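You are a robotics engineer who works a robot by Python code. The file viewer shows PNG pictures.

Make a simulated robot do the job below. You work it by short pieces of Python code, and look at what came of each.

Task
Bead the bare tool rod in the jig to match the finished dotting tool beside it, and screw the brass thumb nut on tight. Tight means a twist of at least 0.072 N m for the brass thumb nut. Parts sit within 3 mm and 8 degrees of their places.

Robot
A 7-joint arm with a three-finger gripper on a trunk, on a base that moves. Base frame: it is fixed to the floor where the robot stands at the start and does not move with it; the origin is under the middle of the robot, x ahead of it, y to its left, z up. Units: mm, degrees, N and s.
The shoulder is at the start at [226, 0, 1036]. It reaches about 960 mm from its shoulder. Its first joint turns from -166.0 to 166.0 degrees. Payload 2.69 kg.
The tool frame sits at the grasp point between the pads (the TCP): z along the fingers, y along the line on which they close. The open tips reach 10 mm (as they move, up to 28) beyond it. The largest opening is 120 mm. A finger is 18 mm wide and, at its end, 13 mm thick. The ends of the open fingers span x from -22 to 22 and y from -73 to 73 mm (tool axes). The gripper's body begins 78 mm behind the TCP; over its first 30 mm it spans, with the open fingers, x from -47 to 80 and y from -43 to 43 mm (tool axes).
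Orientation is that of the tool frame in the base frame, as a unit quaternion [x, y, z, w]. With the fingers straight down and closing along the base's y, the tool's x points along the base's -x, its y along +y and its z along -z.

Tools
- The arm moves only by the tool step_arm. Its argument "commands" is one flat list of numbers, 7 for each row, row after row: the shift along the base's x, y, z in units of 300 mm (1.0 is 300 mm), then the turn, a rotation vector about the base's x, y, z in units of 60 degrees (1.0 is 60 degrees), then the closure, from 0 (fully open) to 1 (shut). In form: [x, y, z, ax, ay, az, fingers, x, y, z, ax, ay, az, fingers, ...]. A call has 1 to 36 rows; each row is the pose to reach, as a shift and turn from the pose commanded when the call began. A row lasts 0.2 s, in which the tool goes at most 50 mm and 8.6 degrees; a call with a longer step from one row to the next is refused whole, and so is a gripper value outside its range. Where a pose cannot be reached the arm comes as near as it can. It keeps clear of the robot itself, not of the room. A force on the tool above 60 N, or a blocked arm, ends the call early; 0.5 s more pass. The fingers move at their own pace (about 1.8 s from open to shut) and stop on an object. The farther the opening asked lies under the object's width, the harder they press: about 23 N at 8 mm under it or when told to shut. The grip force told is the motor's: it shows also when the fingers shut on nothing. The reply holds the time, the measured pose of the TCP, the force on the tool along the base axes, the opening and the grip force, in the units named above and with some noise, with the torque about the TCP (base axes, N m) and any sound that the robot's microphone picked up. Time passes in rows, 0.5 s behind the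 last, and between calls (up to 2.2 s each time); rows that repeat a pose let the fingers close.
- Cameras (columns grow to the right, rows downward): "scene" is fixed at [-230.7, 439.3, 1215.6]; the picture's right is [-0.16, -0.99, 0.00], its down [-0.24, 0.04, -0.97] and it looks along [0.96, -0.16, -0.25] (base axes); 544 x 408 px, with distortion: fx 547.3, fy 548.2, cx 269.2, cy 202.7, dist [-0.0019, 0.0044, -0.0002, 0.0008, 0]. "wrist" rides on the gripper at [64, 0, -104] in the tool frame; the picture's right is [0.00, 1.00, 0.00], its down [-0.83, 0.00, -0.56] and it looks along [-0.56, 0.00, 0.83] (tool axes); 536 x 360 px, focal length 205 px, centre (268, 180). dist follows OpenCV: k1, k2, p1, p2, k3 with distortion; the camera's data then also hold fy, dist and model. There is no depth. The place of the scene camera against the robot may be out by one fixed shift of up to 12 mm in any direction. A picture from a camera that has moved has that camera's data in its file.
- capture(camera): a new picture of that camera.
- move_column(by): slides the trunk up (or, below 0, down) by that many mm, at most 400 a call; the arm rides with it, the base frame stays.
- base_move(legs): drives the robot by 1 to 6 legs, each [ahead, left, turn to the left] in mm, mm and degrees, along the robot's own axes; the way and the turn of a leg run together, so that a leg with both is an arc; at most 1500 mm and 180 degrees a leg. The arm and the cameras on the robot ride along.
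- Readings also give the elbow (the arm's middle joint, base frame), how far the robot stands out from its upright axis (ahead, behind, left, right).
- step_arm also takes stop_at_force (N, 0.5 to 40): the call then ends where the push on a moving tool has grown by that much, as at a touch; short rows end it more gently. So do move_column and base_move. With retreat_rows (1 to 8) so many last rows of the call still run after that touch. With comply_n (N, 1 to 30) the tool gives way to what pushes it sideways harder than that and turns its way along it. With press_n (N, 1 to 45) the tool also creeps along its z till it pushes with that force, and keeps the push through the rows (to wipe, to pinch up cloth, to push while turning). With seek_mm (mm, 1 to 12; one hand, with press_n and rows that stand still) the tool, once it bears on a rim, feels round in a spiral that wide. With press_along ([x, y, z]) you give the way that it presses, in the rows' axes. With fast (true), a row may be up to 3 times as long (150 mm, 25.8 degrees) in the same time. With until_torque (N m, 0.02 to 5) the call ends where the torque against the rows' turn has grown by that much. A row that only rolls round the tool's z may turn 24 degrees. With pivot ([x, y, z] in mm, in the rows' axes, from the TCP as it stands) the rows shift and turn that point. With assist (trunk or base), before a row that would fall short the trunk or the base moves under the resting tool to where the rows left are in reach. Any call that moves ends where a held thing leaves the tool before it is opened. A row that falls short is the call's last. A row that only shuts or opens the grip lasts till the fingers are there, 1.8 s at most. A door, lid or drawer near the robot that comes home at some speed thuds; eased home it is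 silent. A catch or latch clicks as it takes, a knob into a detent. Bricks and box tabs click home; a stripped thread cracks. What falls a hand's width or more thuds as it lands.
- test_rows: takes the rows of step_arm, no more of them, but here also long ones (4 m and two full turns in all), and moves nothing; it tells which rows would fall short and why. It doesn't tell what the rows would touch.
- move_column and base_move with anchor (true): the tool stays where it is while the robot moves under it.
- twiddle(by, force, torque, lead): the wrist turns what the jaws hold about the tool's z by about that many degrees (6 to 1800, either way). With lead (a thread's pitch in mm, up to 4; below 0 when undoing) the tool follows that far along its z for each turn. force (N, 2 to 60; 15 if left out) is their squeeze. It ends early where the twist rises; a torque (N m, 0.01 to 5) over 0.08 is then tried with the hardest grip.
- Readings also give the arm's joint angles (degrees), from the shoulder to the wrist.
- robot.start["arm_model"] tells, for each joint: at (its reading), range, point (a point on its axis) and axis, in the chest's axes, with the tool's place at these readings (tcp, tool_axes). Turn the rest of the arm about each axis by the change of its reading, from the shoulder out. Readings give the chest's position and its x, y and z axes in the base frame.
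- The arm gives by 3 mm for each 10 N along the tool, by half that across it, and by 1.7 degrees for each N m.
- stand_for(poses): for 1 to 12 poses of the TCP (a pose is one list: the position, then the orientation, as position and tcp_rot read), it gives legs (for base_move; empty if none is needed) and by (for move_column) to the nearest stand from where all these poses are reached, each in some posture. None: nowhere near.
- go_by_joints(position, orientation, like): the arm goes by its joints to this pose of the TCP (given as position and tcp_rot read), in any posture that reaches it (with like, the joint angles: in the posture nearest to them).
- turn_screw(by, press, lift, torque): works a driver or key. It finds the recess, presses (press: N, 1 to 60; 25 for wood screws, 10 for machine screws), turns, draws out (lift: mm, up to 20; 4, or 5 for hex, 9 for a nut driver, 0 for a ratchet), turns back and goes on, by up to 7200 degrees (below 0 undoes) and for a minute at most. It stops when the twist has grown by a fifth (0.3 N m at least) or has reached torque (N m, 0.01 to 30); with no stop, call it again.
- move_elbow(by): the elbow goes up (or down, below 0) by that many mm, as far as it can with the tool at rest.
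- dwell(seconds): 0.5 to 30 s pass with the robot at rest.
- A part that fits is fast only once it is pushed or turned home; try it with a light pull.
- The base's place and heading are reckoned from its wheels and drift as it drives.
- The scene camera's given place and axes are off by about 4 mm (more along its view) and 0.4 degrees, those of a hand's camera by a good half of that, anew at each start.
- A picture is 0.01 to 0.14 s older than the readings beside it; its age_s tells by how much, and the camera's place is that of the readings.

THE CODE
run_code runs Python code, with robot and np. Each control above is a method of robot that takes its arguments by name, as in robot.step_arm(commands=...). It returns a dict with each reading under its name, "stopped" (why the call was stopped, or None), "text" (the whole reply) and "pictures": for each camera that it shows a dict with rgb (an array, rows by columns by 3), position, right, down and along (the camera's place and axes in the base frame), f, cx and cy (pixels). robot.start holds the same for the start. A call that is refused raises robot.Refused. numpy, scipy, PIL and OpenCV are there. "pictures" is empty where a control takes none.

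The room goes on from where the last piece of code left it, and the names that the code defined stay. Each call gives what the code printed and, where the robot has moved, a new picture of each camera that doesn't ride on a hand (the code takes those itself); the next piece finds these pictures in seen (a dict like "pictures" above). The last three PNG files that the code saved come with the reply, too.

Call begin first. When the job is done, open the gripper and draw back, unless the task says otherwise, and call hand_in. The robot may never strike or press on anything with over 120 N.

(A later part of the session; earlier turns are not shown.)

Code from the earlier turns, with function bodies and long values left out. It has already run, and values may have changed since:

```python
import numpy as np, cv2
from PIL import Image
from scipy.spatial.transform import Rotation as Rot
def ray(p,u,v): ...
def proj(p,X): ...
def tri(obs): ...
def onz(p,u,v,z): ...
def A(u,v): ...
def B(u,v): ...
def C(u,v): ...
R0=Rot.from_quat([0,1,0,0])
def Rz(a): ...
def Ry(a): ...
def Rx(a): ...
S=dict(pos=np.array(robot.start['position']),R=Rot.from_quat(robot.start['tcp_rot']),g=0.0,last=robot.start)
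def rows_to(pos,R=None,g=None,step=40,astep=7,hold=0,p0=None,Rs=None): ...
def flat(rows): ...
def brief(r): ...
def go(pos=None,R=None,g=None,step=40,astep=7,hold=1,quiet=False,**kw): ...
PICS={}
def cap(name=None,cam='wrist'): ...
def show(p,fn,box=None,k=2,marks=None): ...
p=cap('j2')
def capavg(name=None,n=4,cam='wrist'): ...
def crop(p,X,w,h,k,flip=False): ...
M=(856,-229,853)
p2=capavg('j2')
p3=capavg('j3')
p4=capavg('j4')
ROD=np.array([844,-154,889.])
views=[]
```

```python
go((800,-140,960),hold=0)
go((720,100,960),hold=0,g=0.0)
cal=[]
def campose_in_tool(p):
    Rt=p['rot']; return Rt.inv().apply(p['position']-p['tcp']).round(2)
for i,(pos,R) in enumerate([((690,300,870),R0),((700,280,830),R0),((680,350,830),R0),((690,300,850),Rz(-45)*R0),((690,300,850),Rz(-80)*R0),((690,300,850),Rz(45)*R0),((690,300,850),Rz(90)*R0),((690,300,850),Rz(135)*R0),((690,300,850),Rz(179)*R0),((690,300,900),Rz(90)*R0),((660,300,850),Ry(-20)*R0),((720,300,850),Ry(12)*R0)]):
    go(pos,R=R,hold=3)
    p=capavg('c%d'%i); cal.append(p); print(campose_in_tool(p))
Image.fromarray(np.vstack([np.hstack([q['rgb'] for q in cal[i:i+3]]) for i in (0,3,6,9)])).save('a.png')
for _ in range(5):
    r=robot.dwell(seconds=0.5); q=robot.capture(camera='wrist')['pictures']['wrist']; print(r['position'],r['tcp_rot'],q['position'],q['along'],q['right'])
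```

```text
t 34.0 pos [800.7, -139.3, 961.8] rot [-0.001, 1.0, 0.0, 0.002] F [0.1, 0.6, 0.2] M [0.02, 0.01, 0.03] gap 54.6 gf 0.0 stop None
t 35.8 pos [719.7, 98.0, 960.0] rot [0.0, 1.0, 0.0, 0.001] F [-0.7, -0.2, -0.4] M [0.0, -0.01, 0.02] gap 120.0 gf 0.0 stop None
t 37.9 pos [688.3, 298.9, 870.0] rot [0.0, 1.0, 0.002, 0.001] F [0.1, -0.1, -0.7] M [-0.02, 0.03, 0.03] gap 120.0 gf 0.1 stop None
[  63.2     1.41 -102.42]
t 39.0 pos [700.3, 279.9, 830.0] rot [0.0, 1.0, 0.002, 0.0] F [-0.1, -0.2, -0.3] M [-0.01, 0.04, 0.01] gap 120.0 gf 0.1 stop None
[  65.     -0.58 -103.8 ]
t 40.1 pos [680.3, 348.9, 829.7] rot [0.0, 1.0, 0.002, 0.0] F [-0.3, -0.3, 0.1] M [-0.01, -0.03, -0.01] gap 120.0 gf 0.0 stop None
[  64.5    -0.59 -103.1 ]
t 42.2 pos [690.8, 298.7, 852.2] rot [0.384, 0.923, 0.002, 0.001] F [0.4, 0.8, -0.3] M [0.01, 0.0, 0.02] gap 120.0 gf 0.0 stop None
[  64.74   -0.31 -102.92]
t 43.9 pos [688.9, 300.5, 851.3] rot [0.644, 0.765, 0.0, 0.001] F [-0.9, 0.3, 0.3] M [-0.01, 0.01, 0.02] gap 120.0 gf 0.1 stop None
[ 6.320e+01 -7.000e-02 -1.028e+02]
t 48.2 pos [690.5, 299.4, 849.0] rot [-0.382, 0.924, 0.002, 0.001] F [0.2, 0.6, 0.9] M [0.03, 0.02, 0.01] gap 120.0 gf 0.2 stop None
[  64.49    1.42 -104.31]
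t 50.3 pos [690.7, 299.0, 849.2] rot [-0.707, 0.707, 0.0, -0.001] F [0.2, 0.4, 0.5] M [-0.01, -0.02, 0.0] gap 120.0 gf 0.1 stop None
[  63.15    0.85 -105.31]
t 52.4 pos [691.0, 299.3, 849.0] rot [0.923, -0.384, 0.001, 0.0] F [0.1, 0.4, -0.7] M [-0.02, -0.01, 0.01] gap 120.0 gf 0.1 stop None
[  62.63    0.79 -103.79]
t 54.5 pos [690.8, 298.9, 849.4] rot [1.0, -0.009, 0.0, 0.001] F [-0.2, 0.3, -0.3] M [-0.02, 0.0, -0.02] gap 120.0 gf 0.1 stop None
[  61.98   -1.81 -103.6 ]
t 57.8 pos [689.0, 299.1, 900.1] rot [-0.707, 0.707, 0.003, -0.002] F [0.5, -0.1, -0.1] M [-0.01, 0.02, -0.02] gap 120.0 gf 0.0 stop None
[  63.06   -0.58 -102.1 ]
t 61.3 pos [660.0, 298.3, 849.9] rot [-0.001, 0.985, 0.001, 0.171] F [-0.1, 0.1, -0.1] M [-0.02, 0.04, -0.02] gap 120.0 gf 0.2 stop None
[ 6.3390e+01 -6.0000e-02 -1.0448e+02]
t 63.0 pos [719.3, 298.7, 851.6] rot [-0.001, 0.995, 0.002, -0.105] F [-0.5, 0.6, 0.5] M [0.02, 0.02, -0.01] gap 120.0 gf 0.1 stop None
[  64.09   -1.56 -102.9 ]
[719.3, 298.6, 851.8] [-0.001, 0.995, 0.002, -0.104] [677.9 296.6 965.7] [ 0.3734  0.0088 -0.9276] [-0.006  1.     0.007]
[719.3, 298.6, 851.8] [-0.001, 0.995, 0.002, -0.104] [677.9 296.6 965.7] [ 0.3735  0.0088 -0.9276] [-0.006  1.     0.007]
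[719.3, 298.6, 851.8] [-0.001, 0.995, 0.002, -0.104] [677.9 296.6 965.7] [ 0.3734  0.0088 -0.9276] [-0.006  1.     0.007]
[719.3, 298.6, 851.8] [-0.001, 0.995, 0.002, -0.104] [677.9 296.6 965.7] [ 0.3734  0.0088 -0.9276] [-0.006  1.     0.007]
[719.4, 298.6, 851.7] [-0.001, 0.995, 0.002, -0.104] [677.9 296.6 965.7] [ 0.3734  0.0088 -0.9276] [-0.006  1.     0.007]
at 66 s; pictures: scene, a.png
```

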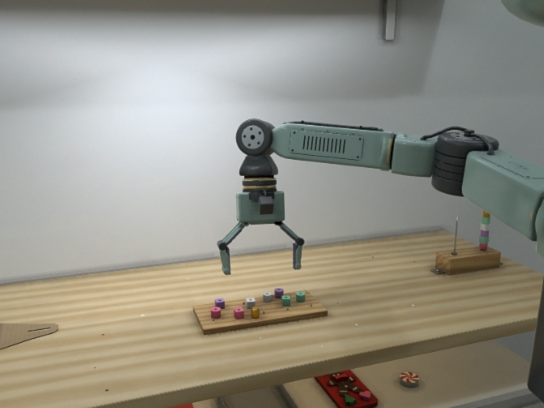

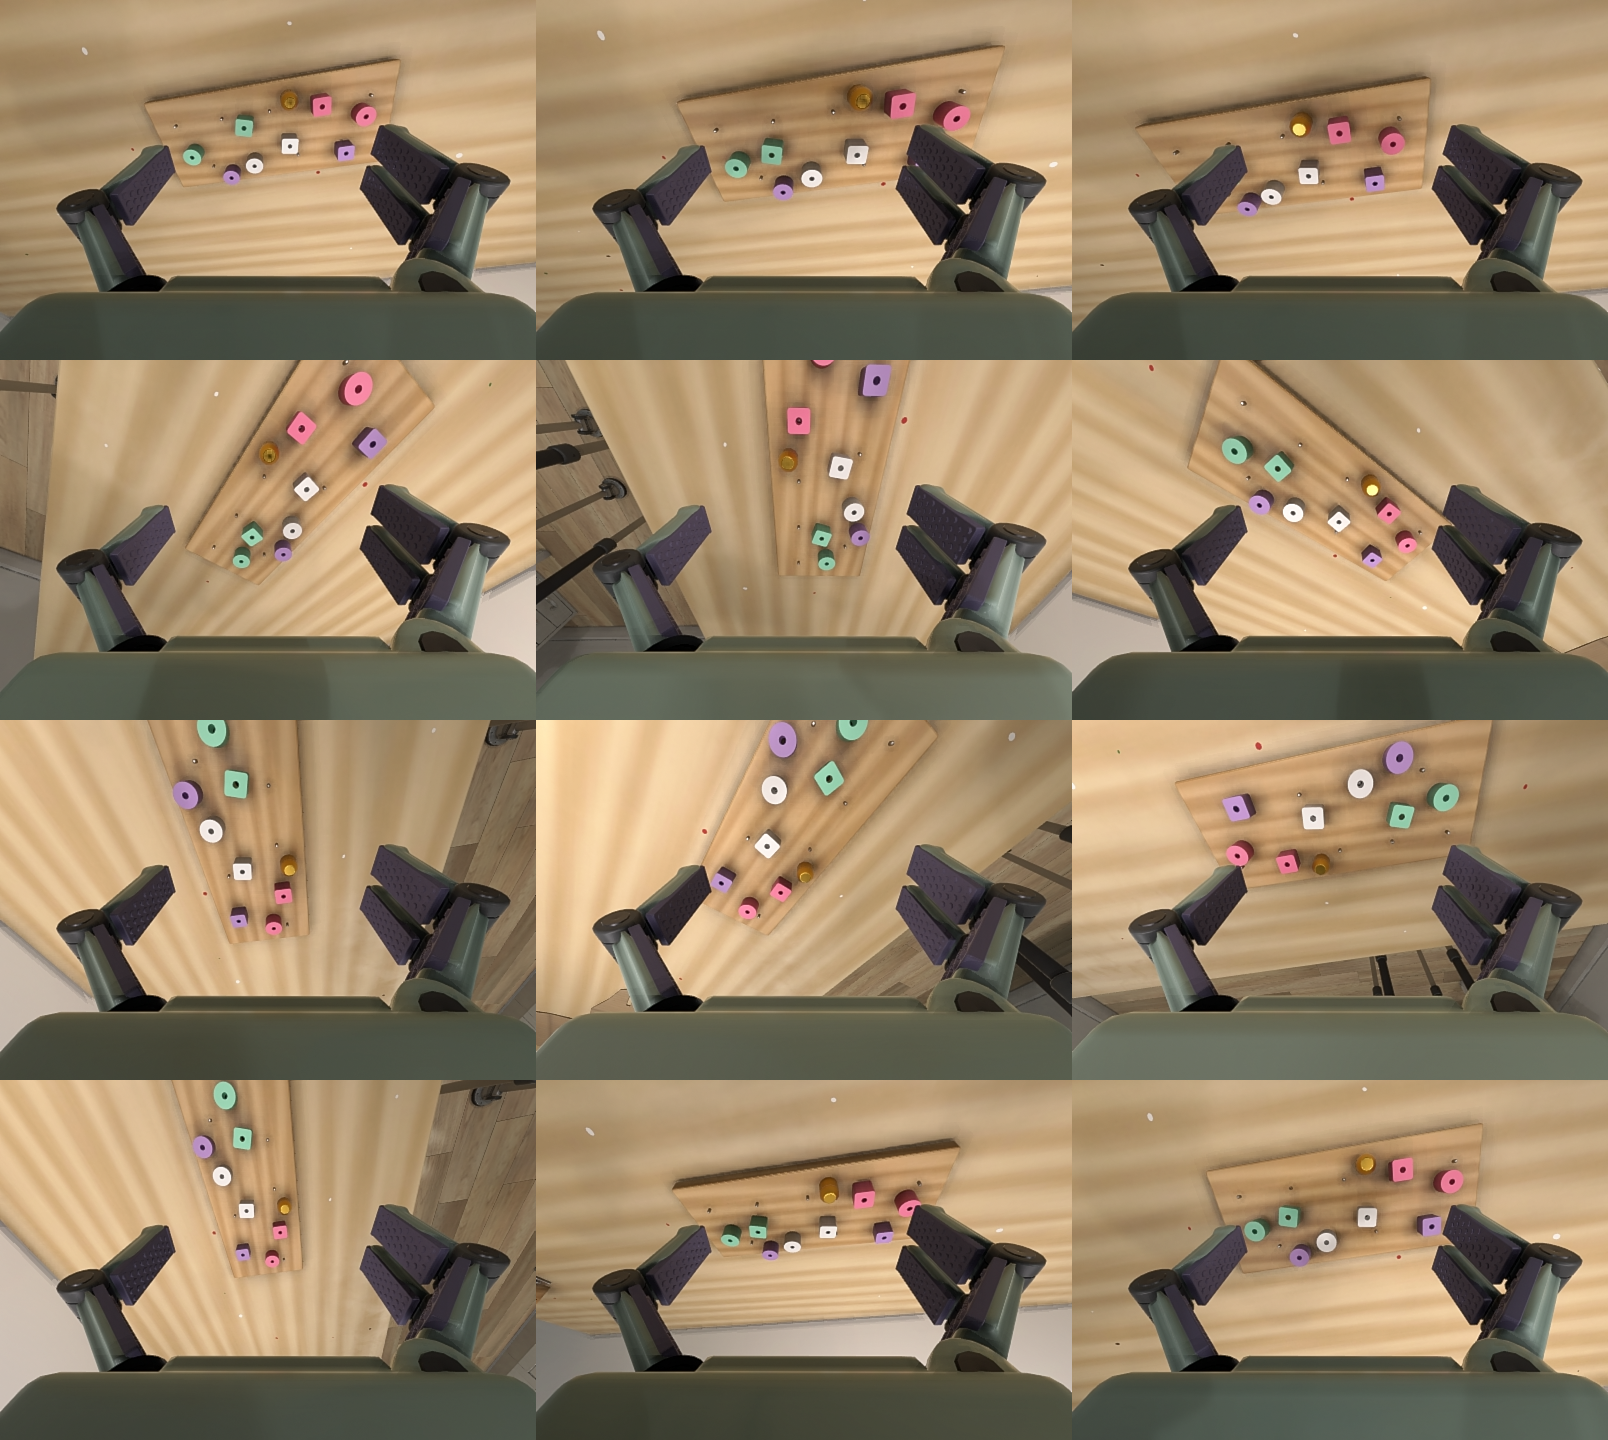

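```python
BE=dict(pinkR=(669,388.4,793),pinkC=(662,347.5,793),purC=(707,378.6,793),whC=(698,322,793),whR=(723.6,286.5,793),purR=(735,262,793),grC=(680.5,278.7,793),grR=(708.4,226,793))
def darkspot(p,uv,rad=6):
    g=p['frgb'].mean(2) if 'frgb' in p else p['rgb'].astype(float).mean(2)
    u,v=int(round(uv[0])),int(round(uv[1]))
    if u<rad+8 or v<rad+8 or u>536-rad-8 or v>360-rad-8: return None
    d=cv2.GaussianBlur(g,(0,0),4.0)-cv2.GaussianBlur(g,(0,0),1.5)
    w=d[v-rad:v+rad+1,u-rad:u+rad+1]
    j,i=np.unravel_index(np.argmax(w),w.shape); u=u-rad+i; v=v-rad+j
    c=np.array([u,v],float)
    for it in range(4):
        yy,xx=np.mgrid[v-8:v+9,u-8:u+9]; pa=g[v-8:v+9,u-8:u+9]
        rr=np.hypot(xx-c[0],yy-c[1]); r0=p.get('_r',3.0)
        ring=pa[(rr>r0+0.7)&(rr<r0+2.2)]
        bg=np.median(ring); mn=pa[rr<r0].min()
        wt=np.clip((bg-pa)/max(bg-mn,1)/0.7-0.1,0,1)*(rr<r0+1.2)
        if wt.sum()<1: return None
        c=np.array([(wt*xx).sum(),(wt*yy).sum()])/wt.sum()
    return c,bg-mn,ring.std()
show(cal[0],'a.png',(150,60,400,200),5)
show(cal[1],'b.png',(150,60,450,210),4)
show(cal[8],'c.png',(120,0,420,170),4)
print(onz(cal[1],236,155,793), onz(cal[8],330,97,793),onz(cal[0],244,128,793))
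```

```text
[706.50939727 254.98421966 793.        ] [718.72621    254.28493885 793.        ] [688.52510668 279.49666776 793.        ]
at 66 s; pictures: a.png, b.png, c.png
```

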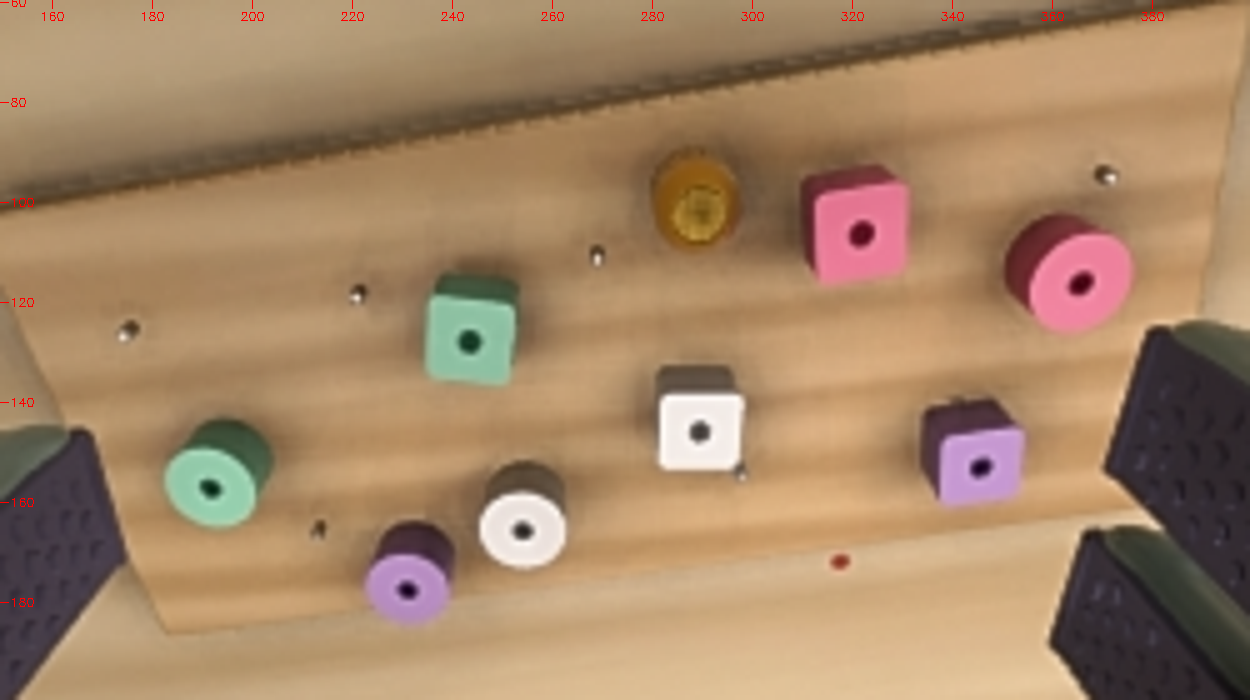

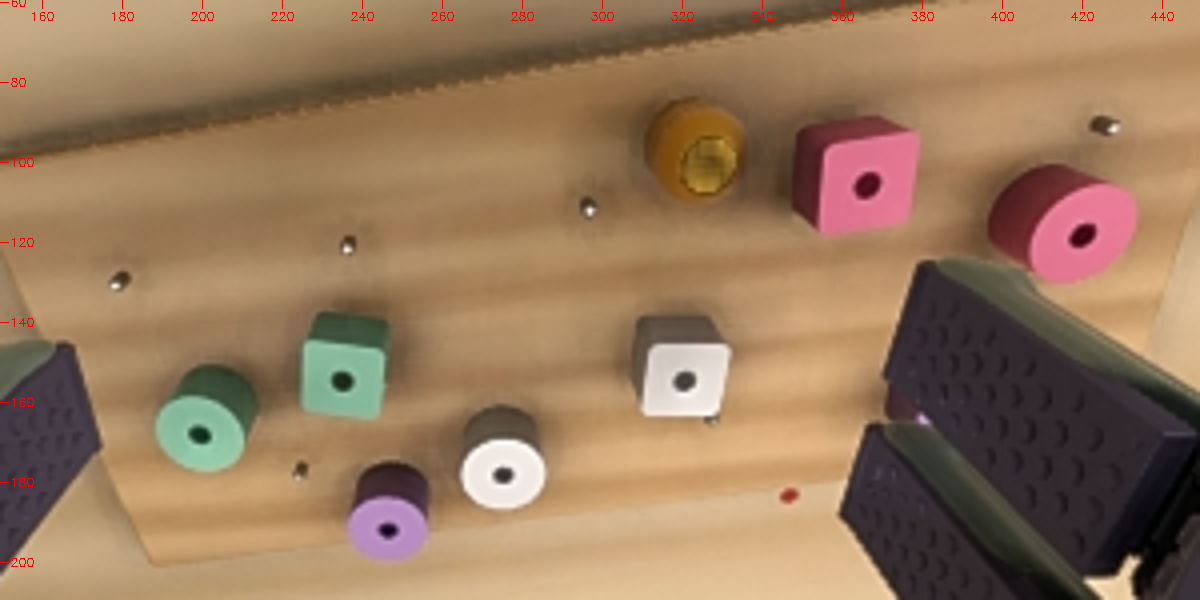

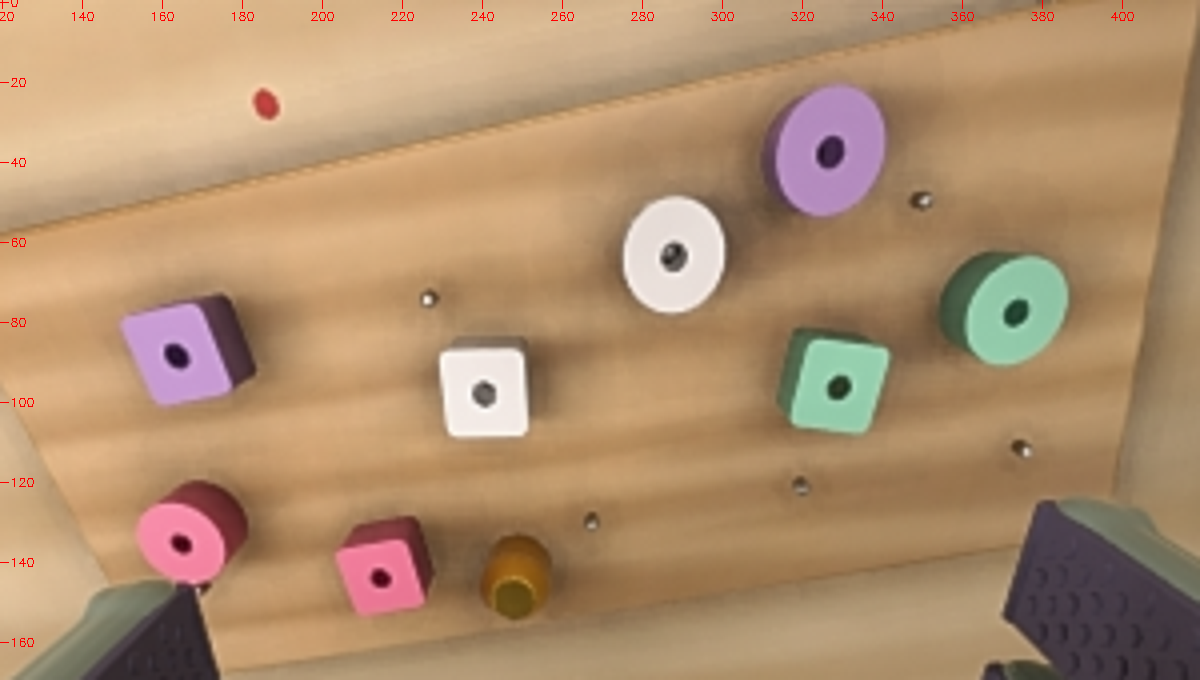

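```python
from scipy.optimize import least_squares
man={0:dict(pinkR=(365.6,116),pinkC=(321.8,106),purC=(345.5,152.7),whC=(289.4,145.8),whR=(254,165.6),purR=(231,177.3),grR=(191.6,157)),
1:dict(pinkR=(420,118.3),pinkC=(366,105.5),whC=(320.5,154.6),whR=(275.3,178),purR=(246.3,192),grR=(199.3,168),grC=(235,154.6)),
8:dict(pinkR=(164.8,135.3),pinkC=(214.6,144),purC=(163.4,88.3),whC=(240.4,97.7),whR=(287.8,63.6),purR=(327,37.2),grR=(373.3,77.7),grC=(329,96.2))}
names=list(BE)
X0={n:tri([(cal[i],*man[i][n]) for i in man if n in man[i]])[0] for n in names}
for n in names: print(n,X0[n].round(1))
OBS=[]
tiles=[]
for i,p in enumerate(cal):
    row=[]
    for n in names:
        t=np.zeros((120,120,3),np.uint8)
        uv=proj(p,X0[n])
        if not(i==0 and n=='grC'):
            dist=np.dot(X0[n]-p['position'],p['along']); p['_r']=2.1*205/dist
            res=darkspot(p,uv,5)
            if res is not None and res[1]>40 and res[2]<14:
                c=res[0]; OBS.append((i,n,c))
                u,v=int(round(c[0])),int(round(c[1]))
                t=np.array(Image.fromarray(p['rgb']).crop((u-10,v-10,u+10,v+10)).resize((120,120),Image.BICUBIC))
                cv2.circle(t,(int((c[0]-u+10.5)*6),int((c[1]-v+10.5)*6)),1,(255,0,0),-1)
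        row.append(t)
    tiles.append(np.vstack(row))
Image.fromarray(np.hstack(tiles)).save('a.png')
print(len(OBS))
```

```text
pinkR [683.3 395.5 775.1]
pinkC [674.  351.7 774.6]
purC [722.9 385.2 772.3]
whC [714.9 323.8 774.2]
whR [739.1 285.6 774.1]
purR [755.2 258.2 773.9]
grC [715.4 250.6 774.8]
grR [728.6 217.8 774. ]
67
at 66 s; pictures: a.png
```

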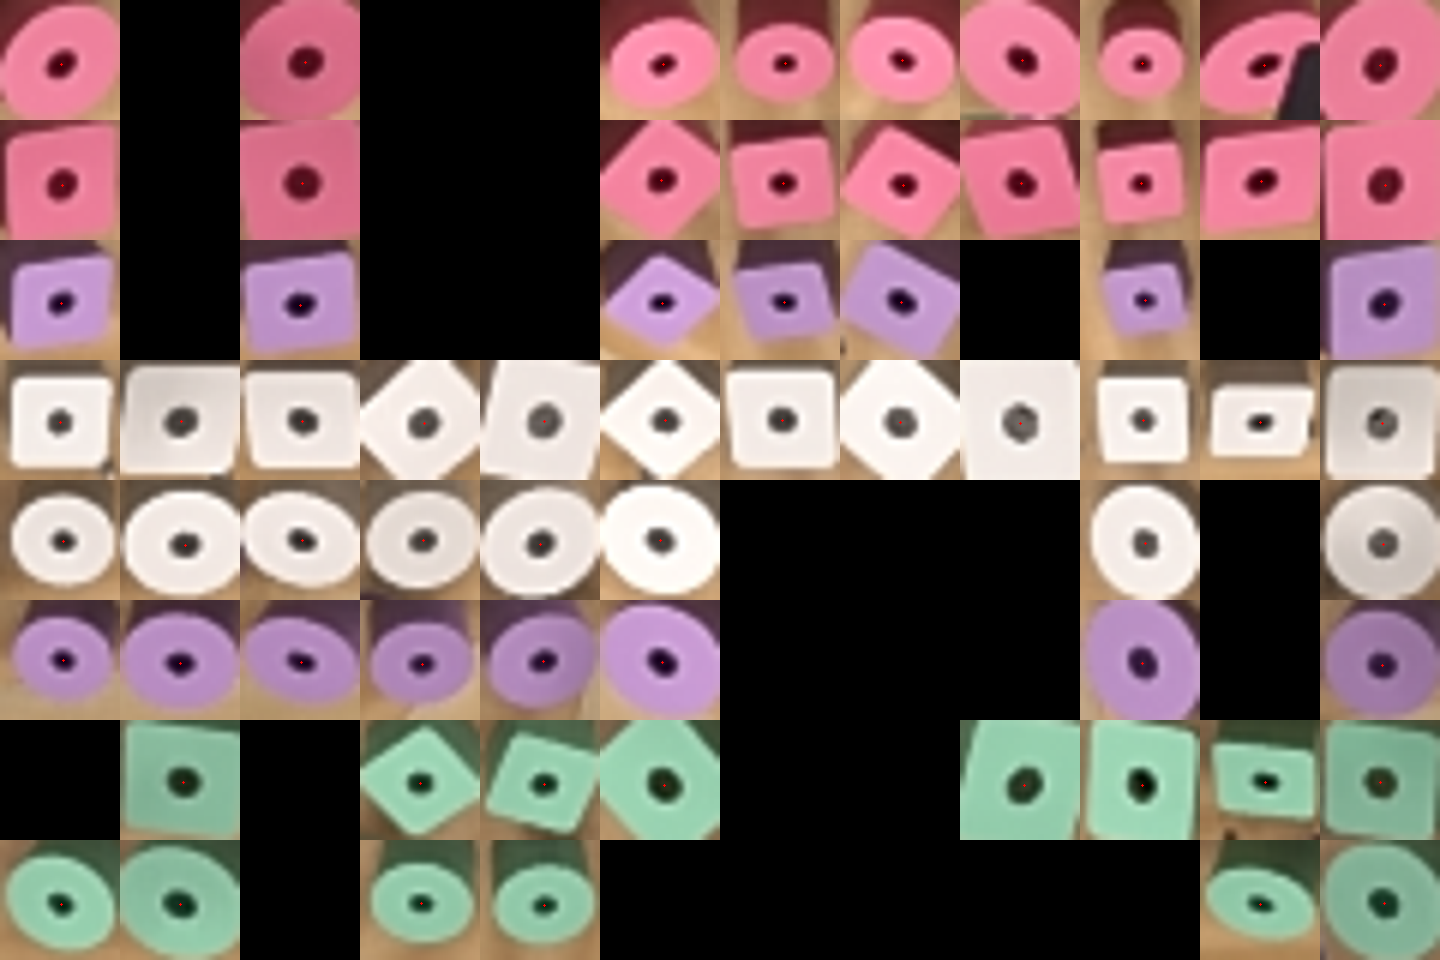

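```python
Rc_nom=np.array([[0,1,0],[-0.8305,0,-0.557],[-0.557,0,0.8305]]).T
def givenpose(p):
    Rm=np.array([p['right'],p['down'],p['along']]).T
    return np.array(p['position']),Rot.from_matrix(Rm)
Rcn=Rot.from_matrix(Rc_nom); tcn=np.array([64,0,-104.])
def tcppose(p): return p['tcp']+p['rot'].apply(tcn), p['rot']*Rcn
def model(p,th,src):
    t,R=src(p); return t+R.apply(th[:3]), R*Rot.from_rotvec(th[3:6],degrees=True)
def pj(t,R,X,f=205,k1=0):
    d=R.inv().apply(np.array(X)-t); x=d[...,:2]/d[...,2:3]
    x=x*(1+k1*(x**2).sum(-1,keepdims=True))
    return x*f+[267.5,179.5]
def fit(src,OBS,free_f=False):
    def res(x):
        th=x[:8]; Xs={n:x[8+3*j:11+3*j] for j,n in enumerate(names)}
        ps_=[model(p,th,src) for p in cal]
        out=[pj(*ps_[i],Xs[n],205+th[6],th[7])-c for i,n,c in OBS]
        return np.concatenate(out+[[th[6]*(0.001 if free_f else 100),th[7]*(0.01 if free_f else 1e4)]])
    x0=np.concatenate([np.zeros(8)]+[X0[n] for n in names])
    s=least_squares(res,x0,loss='soft_l1',f_scale=0.7)
    r=res(s.x)[:-2].reshape(-1,2)
    print('th',s.x[:8].round(3),'rms',np.sqrt((r**2).mean()).round(3))
    for i in range(len(cal)):
        rr=np.array([q for q,o in zip(r,OBS) if o[0]==i]); print('  view',i,len(rr),rr.mean(0).round(2),rr.std(0).round(2))
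    return s.x
for src in (givenpose,tcppose):
    for ff in (False,True):
        x=fit(src,OBS,ff)
        print(x[8:].reshape(-1,3).round(1))
```

```text
th [ 0.358  1.822  1.626 -0.503 -0.502 -0.111  0.    -0.   ] rms 0.503
  view 0 7 [-0.4  0.3] [0.32 0.07]
  view 1 5 [0.13 0.09] [0.09 0.15]
  view 2 6 [0.11 0.15] [0.14 0.12]
  view 3 5 [-0.01 -0.08] [0.08 0.06]
  view 4 5 [-0.72  0.09] [0.19 0.07]
  view 5 7 [-0.65  0.1 ] [0.07 0.17]
  view 6 4 [ 0.36 -0.85] [0.12 0.26]
  view 7 4 [-0.73  0.28] [0.26 0.16]
  view 8 4 [ 1.56 -0.23] [0.31 0.12]
  view 9 7 [0.05 0.39] [0.27 0.16]
  view 10 5 [ 0.12 -0.49] [0.2  0.12]
  view 11 8 [ 0.62 -0.27] [0.23 0.15]
[[684.1 388.2 787.2]
 [675.5 347.2 787. ]
 [721.3 378.2 786.8]
 [713.7 321.  786.9]
 [736.5 285.2 786.6]
 [751.2 259.6 787.1]
 [713.7 252.6 787.5]
 [726.6 221.6 787.2]]
th [ 0.831  2.166 -5.847 -0.496 -0.615 -0.117  8.455 -0.02 ] rms 0.476
  view 0 7 [-0.39  0.2 ] [0.48 0.07]
  view 1 5 [0.09 0.11] [0.07 0.14]
  view 2 6 [0.09 0.14] [0.15 0.11]
  view 3 5 [ 0.05 -0.08] [0.07 0.08]
  view 4 5 [-0.53  0.09] [0.33 0.13]
  view 5 7 [-0.51  0.13] [0.23 0.19]
  view 6 4 [ 0.32 -0.77] [0.11 0.22]
  view 7 4 [-0.92  0.27] [0.31 0.16]
  view 8 4 [ 1.44 -0.14] [0.3  0.15]
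  view 9 7 [0.05 0.33] [0.36 0.18]
  view 10 5 [ 0.01 -0.48] [0.21 0.2 ]
  view 11 8 [ 0.46 -0.28] [0.12 0.13]
[[684.1 388.6 787.4]
 [675.5 347.4 787.5]
 [721.2 378.  787.6]
 [713.8 321.1 787.5]
 [736.4 285.3 787.5]
 [751.4 259.6 787.6]
 [713.9 252.5 787.7]
 [726.7 221.6 787.6]]
th [-1.746  1.09   3.259 -0.583  0.111 -0.15  -0.     0.   ] rms 0.566
  view 0 7 [1.12 0.19] [0.06 0.14]
  view 1 5 [-0.55 -0.52] [0.22 0.08]
  view 2 6 [-0.4  -0.36] [0.32 0.17]
  view 3 5 [ 0.57 -0.94] [0.23 0.11]
  view 4 5 [0.59 0.42] [0.33 0.27]
  view 5 7 [ 0.28 -0.03] [0.09 0.14]
  view 6 4 [ 0.23 -0.01] [0.05 0.05]
  view 7 4 [0.24 0.29] [0.07 0.12]
  view 8 4 [-0.14  0.47] [0.2  0.45]
  view 9 7 [-1.17 -0.11] [0.17 0.3 ]
  view 10 5 [0.07 0.28] [0.12 0.2 ]
  view 11 8 [-0.52  0.18] [0.11 0.34]
[[685.3 388.3 785.7]
 [676.6 347.  785.5]
 [722.4 378.1 786. ]
 [714.7 320.7 785.8]
 [736.3 285.1 787.5]
 [751.  259.8 787.8]
 [714.3 252.6 786.7]
 [726.4 222.1 787.5]]
th [-1.798  1.01   6.968 -0.565  0.124 -0.124 -4.305  0.012] rms 0.56
  view 0 7 [1.11 0.25] [0.15 0.15]
  view 1 5 [-0.55 -0.56] [0.3  0.09]
  view 2 6 [-0.4  -0.34] [0.27 0.16]
  view 3 5 [ 0.55 -0.96] [0.24 0.11]
  view 4 5 [0.49 0.39] [0.37 0.27]
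  view 5 7 [ 0.19 -0.04] [0.1  0.16]
  view 6 4 [ 0.25 -0.05] [0.08 0.1 ]
  view 7 4 [0.33 0.3 ] [0.13 0.14]
  view 8 4 [-0.13  0.4 ] [0.28 0.42]
  view 9 7 [-1.17 -0.06] [0.16 0.25]
  view 10 5 [0.12 0.27] [0.21 0.23]
  view 11 8 [-0.44  0.18] [0.17 0.29]
[[685.3 388.1 785.6]
 [676.7 347.  785.2]
 [722.5 378.2 785.6]
 [714.6 320.6 785.6]
 [736.4 285.  787.1]
 [750.9 259.8 787.6]
 [714.2 252.7 786.6]
 [726.4 221.9 787.1]]
at 66 s; pictures: none, as the robot has not moved
```

```python
def avgpose(p):
    t1,R1=givenpose(p);t2,R2=tcppose(p)
    return (t1+t2)/2, R1*Rot.from_rotvec((R1.inv()*R2).as_rotvec()*0.5)
# mean offset between the two sources
allp=[q for q in PICS.values()]
dd=np.array([np.r_[tcppose(q)[1].inv().apply(givenpose(q)[0]-tcppose(q)[0]),(tcppose(q)[1].inv()*givenpose(q)[1]).as_rotvec(degrees=True)] for q in allp])
print(dd.mean(0).round(2),dd.std(0).round(2))
x=fit(avgpose,OBS); TH=x[:8].copy()
XB={n:x[8+3*j:11+3*j] for j,n in enumerate(names)}
print({n:v.round(1) for n,v in XB.items()})
def cp(p): return model(p,TH,avgpose)
def P(p,X): return pj(*cp(p),X)
def RAY(p,uv):
    t,R=cp(p); d=R.apply([(uv[0]-267.5)/205,(uv[1]-179.5)/205,1]); return t,d/np.linalg.norm(d)
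def ONZ(p,uv,z):
    o,d=RAY(p,uv); return o+d*(z-o[2])/d[2]
def TRI(obs):
    A_=np.zeros((3,3));b=np.zeros(3); rs=[RAY(*o) for o in obs]
    for o,d in rs:
        M_=np.eye(3)-np.outer(d,d);A_+=M_;b+=M_@o
    X=np.linalg.solve(A_,b); return X.round(2),[round(float(np.linalg.norm(np.cross(X-o,d))),2) for o,d in rs]
def rect(p,c,z,hx,hy,k):
    # top view: up=+x, left=+y
    ii,jj=np.mgrid[0:int(2*hx*k),0:int(2*hy*k)]
    X=np.stack([c[0]+hx-(ii+.5)/k,c[1]+hy-(jj+.5)/k,np.full(ii.shape,z,float)],-1).reshape(-1,3)
    uv=P(p,X).reshape(*ii.shape,2).astype(np.float32)
    return cv2.remap(p['rgb'],uv[...,0],uv[...,1],cv2.INTER_CUBIC)
def grid(a,c,hx,hy,k,st=10):
    a=a.copy()
    for x_ in range(int(np.ceil((c[0]-hx)/st))*st,int(c[0]+hx)+1,st):
        i=int((c[0]+hx-x_)*k); cv2.line(a,(0,i),(10,i),(255,0,0),1); cv2.putText(a,str(x_),(12,i+4),0,0.4,(255,0,0),1)
    for y_ in range(int(np.ceil((c[1]-hy)/st))*st,int(c[1]+hy)+1,st):
        j=int((c[1]+hy-y_)*k); cv2.line(a,(j,0),(j,10),(255,0,0),1); cv2.putText(a,str(y_),(j-12,22),0,0.4,(255,0,0),1)
    return a
c=(710,305)
Image.fromarray(grid(rect(cal[11],c,787,65,115,6),c,65,115,6)).save('a.png')
Image.fromarray(np.hstack([np.vstack([rect(cal[i],XB[n],787.1,14,14,8) for i in (11,8,0)]) for n in ('pinkR','grC','purR','whC','grR')])).save('b.png')
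tl=[]
for q in views:
    u,v=np.round(P(q,(862,-160,880))).astype(int)
    show(q,'t.png',(u-20,v-20,u+20,v+20),10); tl.append(np.array(Image.open('t.png')))
Image.fromarray(np.vstack([np.hstack(tl[:3]),np.hstack(tl[3:])])).save('c.png')
import os; os.remove('t.png')
```

```text
[-0.12 -0.77  0.52  0.07  0.18 -0.23] [0.93 1.36 0.7  0.06 0.1  0.05]
th [-0.643  1.5    2.574 -0.514 -0.213 -0.104  0.    -0.   ] rms 0.301
  view 0 7 [0.36 0.25] [0.16 0.05]
  view 1 5 [-0.2  -0.23] [0.14 0.09]
  view 2 6 [-0.18 -0.08] [0.07 0.04]
  view 3 5 [ 0.28 -0.52] [0.1  0.07]
  view 4 5 [-0.08  0.24] [0.06 0.12]
  view 5 7 [-0.18  0.04] [0.06 0.05]
  view 6 4 [ 0.32 -0.39] [0.06 0.12]
  view 7 4 [-0.23  0.35] [0.1  0.11]
  view 8 4 [0.68 0.16] [0.2  0.24]
  view 9 7 [-0.55  0.18] [0.13 0.11]
  view 10 5 [ 0.1 -0.1] [0.16 0.1 ]
  view 11 8 [ 0.04 -0.06] [0.09 0.13]
{'pinkR': array([684.8, 388.2, 786.4]), 'pinkC': array([676.1, 347.1, 786.2]), 'purC': array([721.8, 378. , 786.5]), 'whC': array([714.1, 320.8, 786.4]), 'whR': array([736.4, 285.1, 787. ]), 'purR': array([751.1, 259.7, 787.3]), 'grC': array([714. , 252.6, 787. ]), 'grR': array([726.4, 221.9, 787.3])}
at 66 s; pictures: a.png, b.png, c.png
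```

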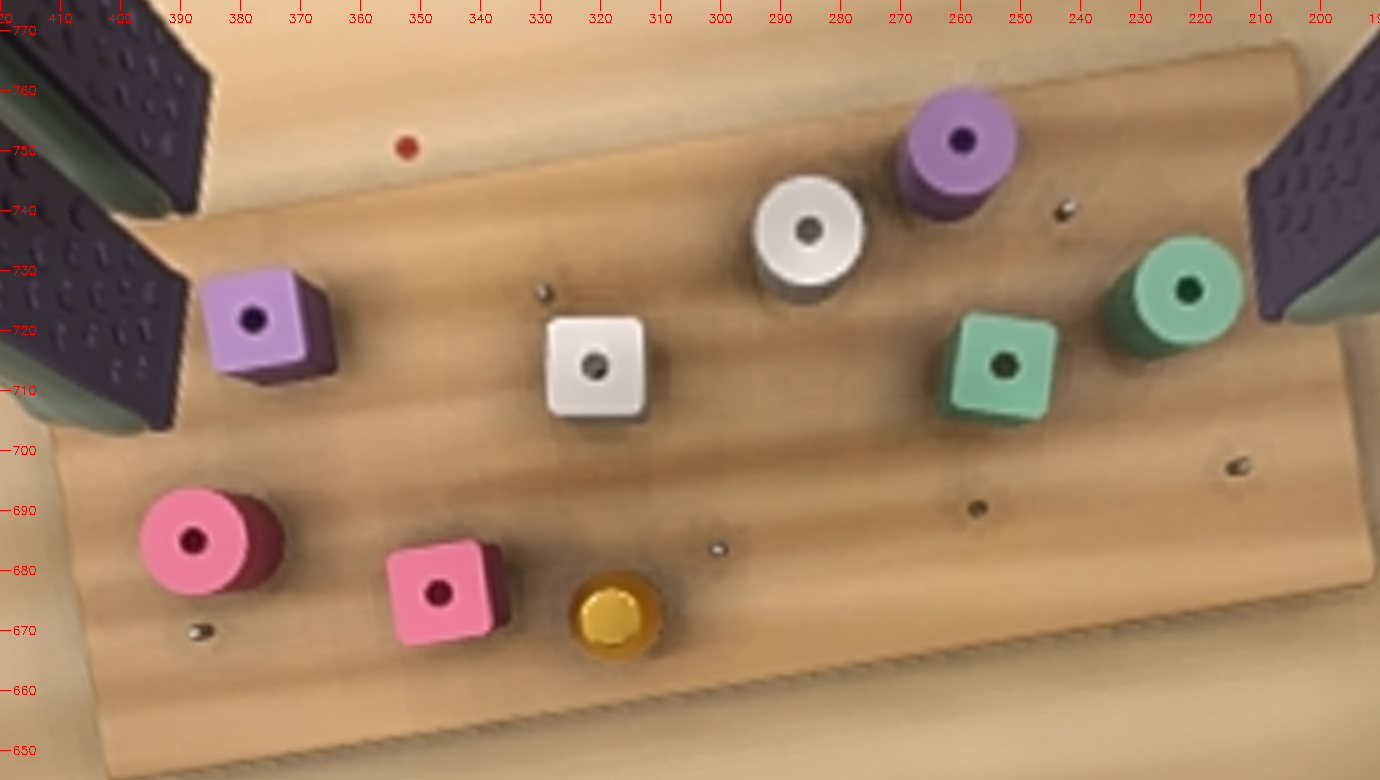

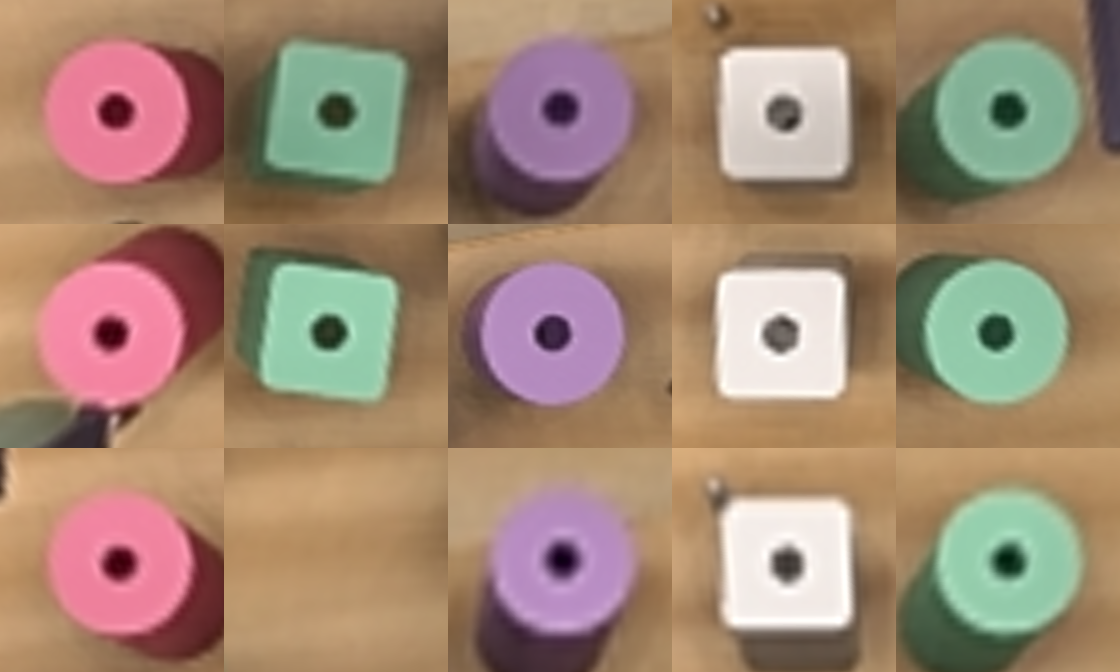

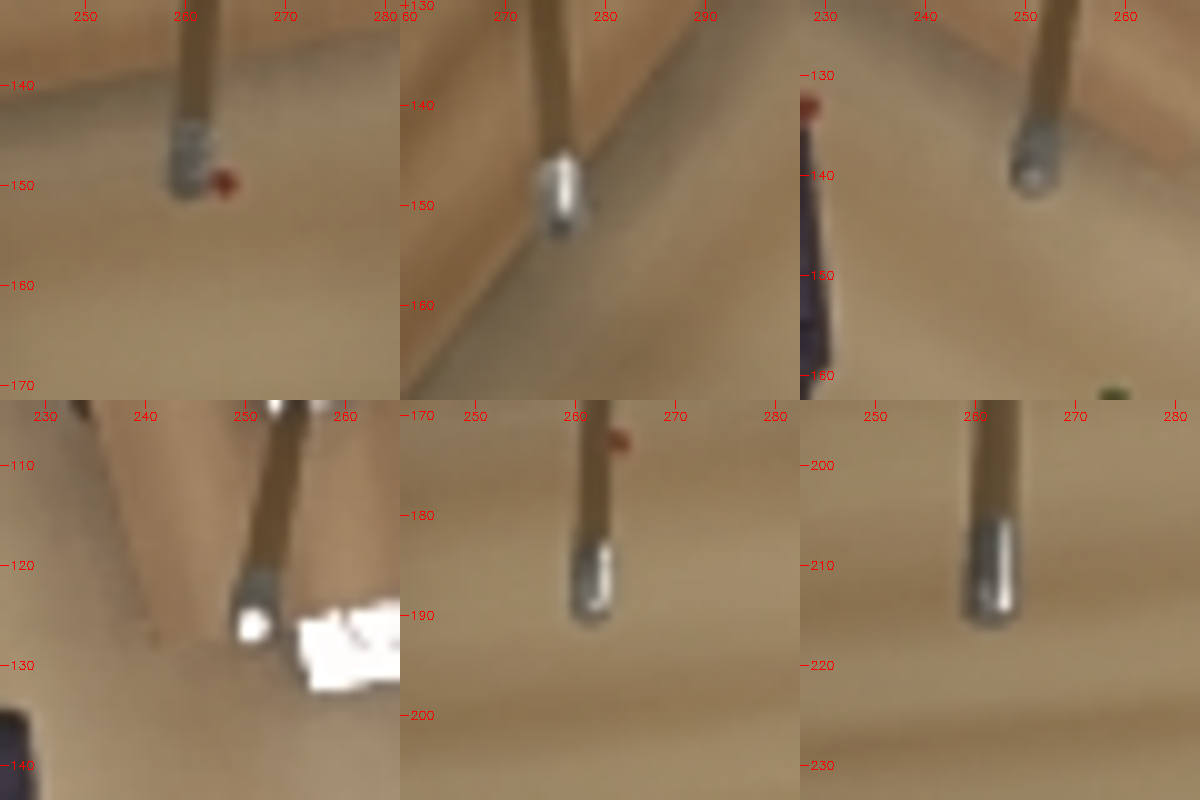

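```python
tip=[(260.1,149.6),(275.5,151.3),(250.7,140.3),(250.7,126.0),(261.5,189.0),(261.5,214.2)]
X,e=TRI(list(zip(views,tip)));print('tip',X,e)
TIP=X
tl=[]
for q in views:
    u,v=np.round(P(q,(X[0],X[1],802))).astype(int)
    show(q,'t.png',(u-20,v-20,u+20,v+20),10,marks=[P(q,(X[0],X[1],z)) for z in (800,802,804,820,840)]); tl.append(np.array(Image.open('t.png')))
Image.fromarray(np.vstack([np.hstack(tl[:3]),np.hstack(tl[3:])])).save('a.png');os.remove('t.png')
print('peg1',TRI([(cal[0],(269,110.5)),(cal[1],(296.5,111.5)),(cal[8],(267.2,129.7))]))
print('peg2',TRI([(cal[0],(221.2,118.2)),(cal[1],(236.4,120.7)),(cal[8],(319.5,120.8))]))
print('peg3',TRI([(cal[0],(370.5,94.3)),(cal[1],(425.6,90.8))]))
print('nut top',TRI([(cal[0],(289.5,102)),(cal[1],(326.3,100.6)),(cal[8],(247.8,149.3))]))
show(cal[10],'b.png',(180,70,400,190),6)
show(PICS['g0.8'],'c.png',(190,100,370,280),6)
```

```text
tip [ 857.48 -161.04  885.52] [0.73, 0.98, 0.54, 0.45, 0.45, 0.56]
peg1 (array([683.64, 300.75, 773.28]), [0.72, 0.41, 0.67])
peg2 (array([690.99, 254.21, 773.07]), [0.65, 0.4, 0.86])
peg3 (array([668.57, 392.28, 774.47]), [0.34, 0.34])
nut top (array([671.98, 318.04, 788.84]), [0.57, 0.37, 0.51])
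at 66 s; pictures: a.png, b.png, c.png
```

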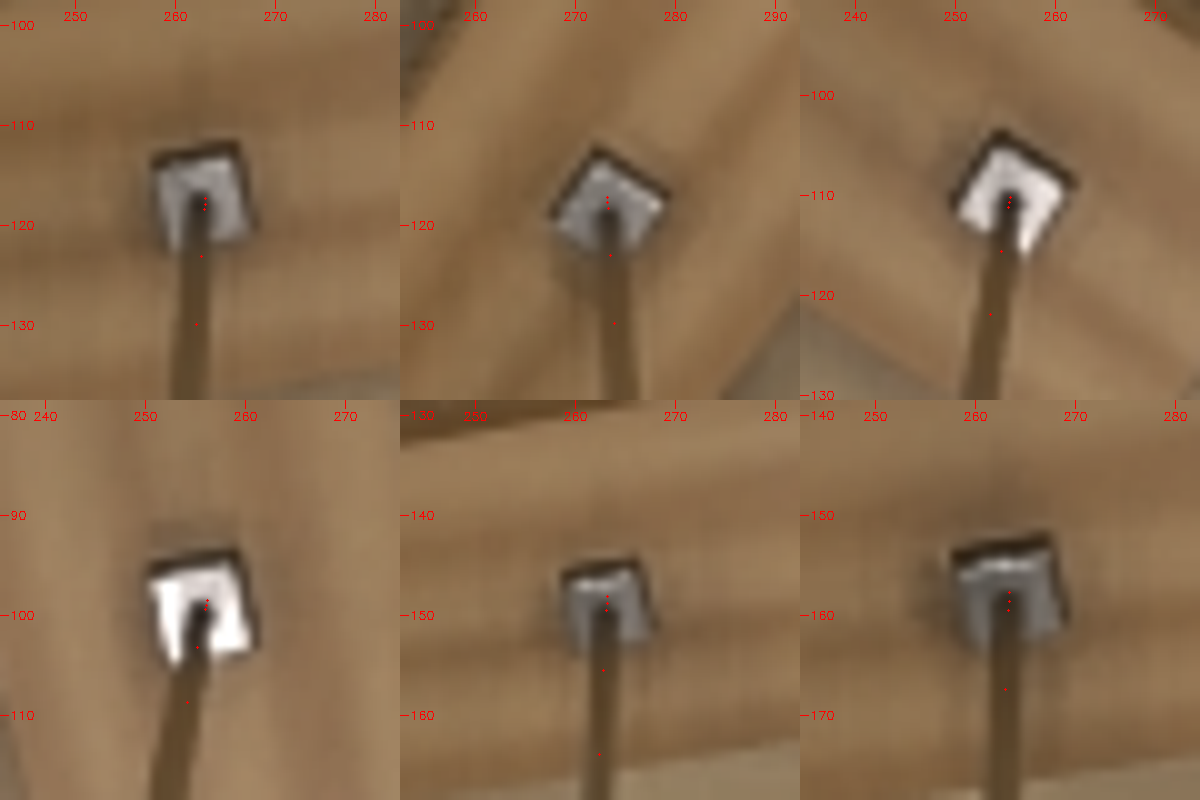

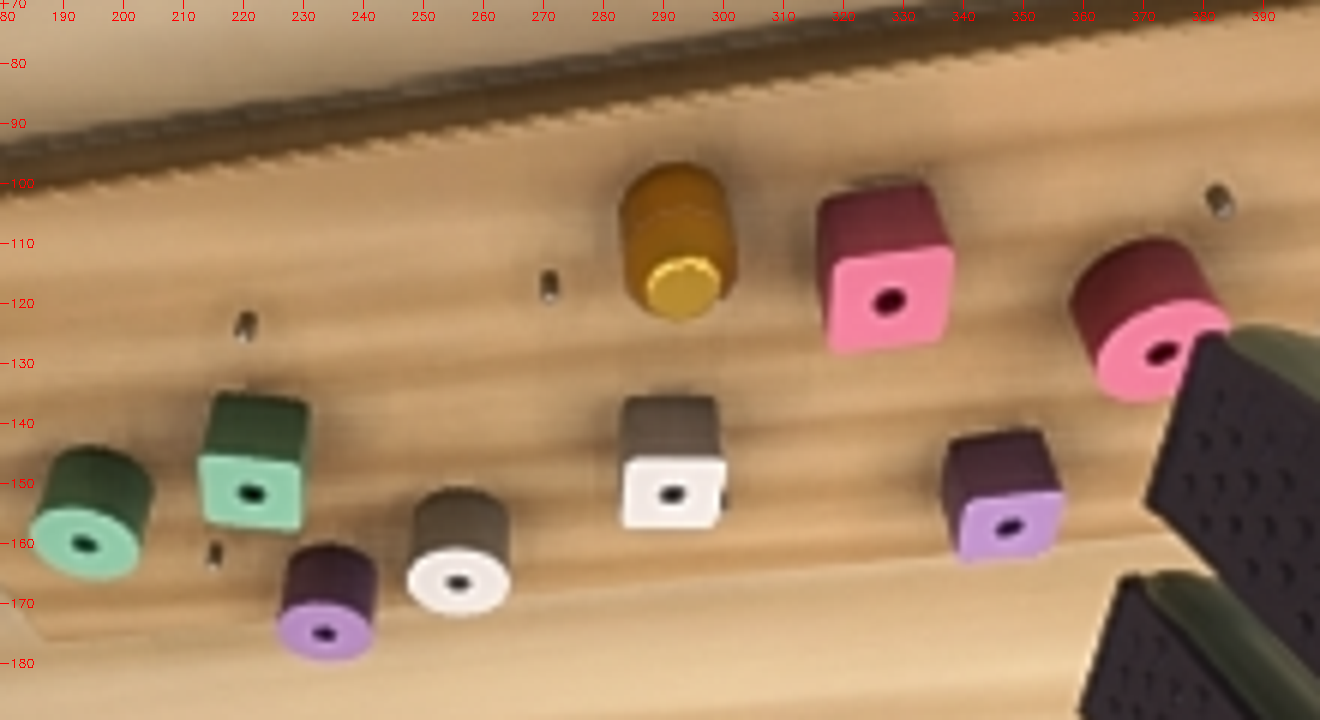

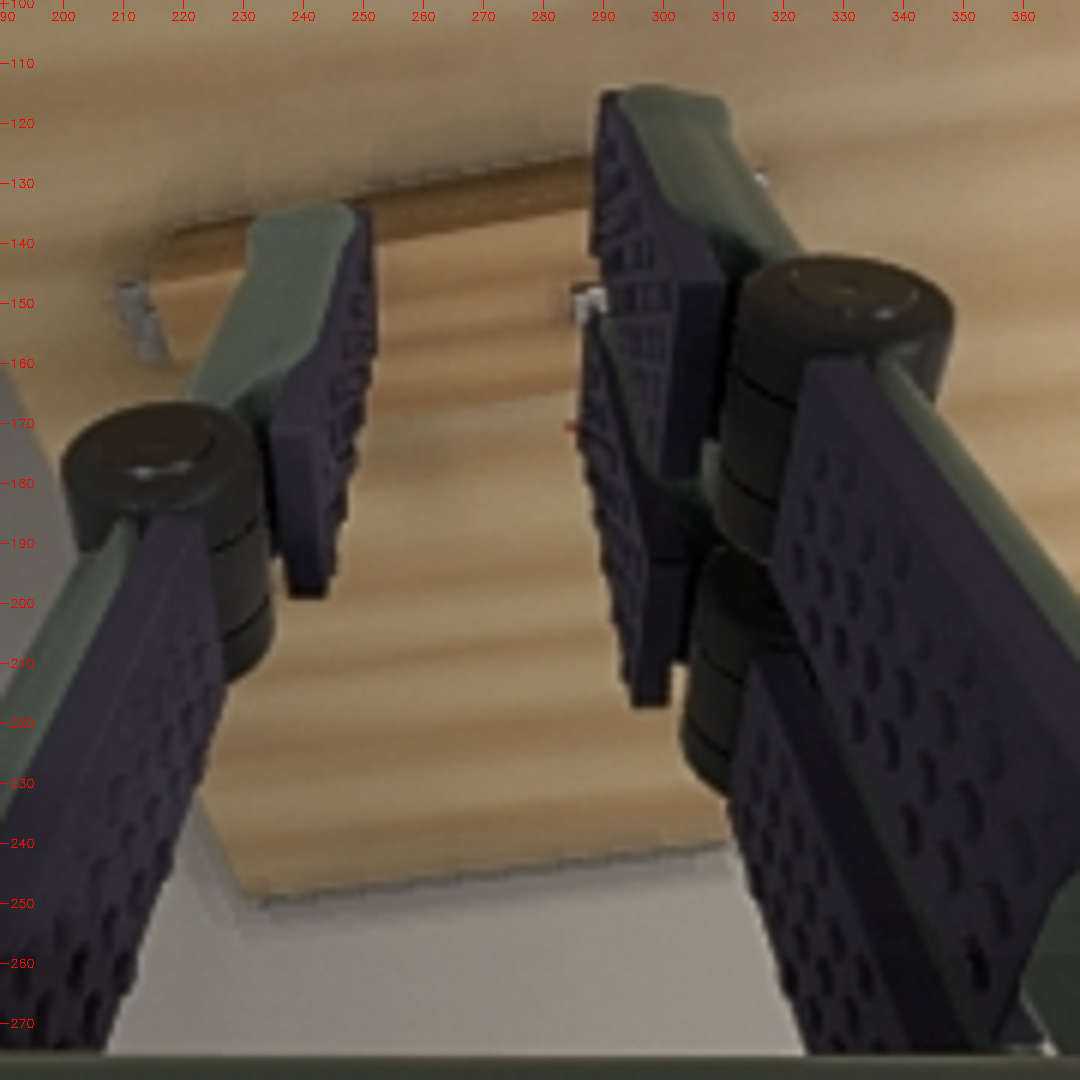

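```python
# camera in tool frame (calibrated)
off=dd.mean(0)
Rct=Rcn*Rot.from_rotvec(off[3:]/2,degrees=True); tct=tcn+Rcn.apply(off[:3]/2)
tct=tct+Rct.apply(TH[:3]); Rct=Rct*Rot.from_rotvec(TH[3:6],degrees=True)
print('cam in tool',tct.round(2))
def tray_(uv): return Rct.apply([(uv[0]-267.5)/205,(uv[1]-179.5)/205,1])
def tool_on(uv,ax,val):
    d=tray_(uv); return (tct+d*(val-tct[ax])/d[ax]).round(2)
def PT(X): return pj(tct,Rct,X)
print('single tip near',tool_on((251,134.5),0,9),'far-top',tool_on((243.5,198.7),0,-9),'near top',tool_on((240,170),0,9))
print('dbl tip near',tool_on((289.5,115),0,22),'top',tool_on((302.5,146.5),0,22),'far top',tool_on((295,216.7),0,-22))
def G(gap): return 1-gap/120
go((684.8,387.7,850),R=R0,g=G(30),hold=4)
go((684.8,387.7,825),step=15,hold=3)
p=capavg('h1'); show(p,'a.png',(190,80,370,260),6,marks=[P(p,XB['pinkR'])])
```

```text
cam in tool [  61.49   -0.7  -102.27]
single tip near [  9.   -12.14  27.92] far-top [ -9.   -13.76 -17.37] near top [  9.   -14.32 -17.28]
dbl tip near [22.   12.82 28.19] top [ 22.    14.71 -18.14] far top [-22.    14.83 -17.54]
t 67.0 pos [684.2, 386.1, 849.7] rot [0.0, 1.0, 0.001, -0.001] F [1.2, -0.8, 0.3] M [-0.01, 0.02, 0.02] gap 30.0 gf 0.1 stop None
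t 68.1 pos [684.4, 387.1, 825.5] rot [0.0, 1.0, 0.001, -0.001] F [0.8, -0.2, -0.7] M [0.04, 0.01, -0.03] gap 30.0 gf 0.0 stop None
at 68 s; pictures: scene, a.png
```

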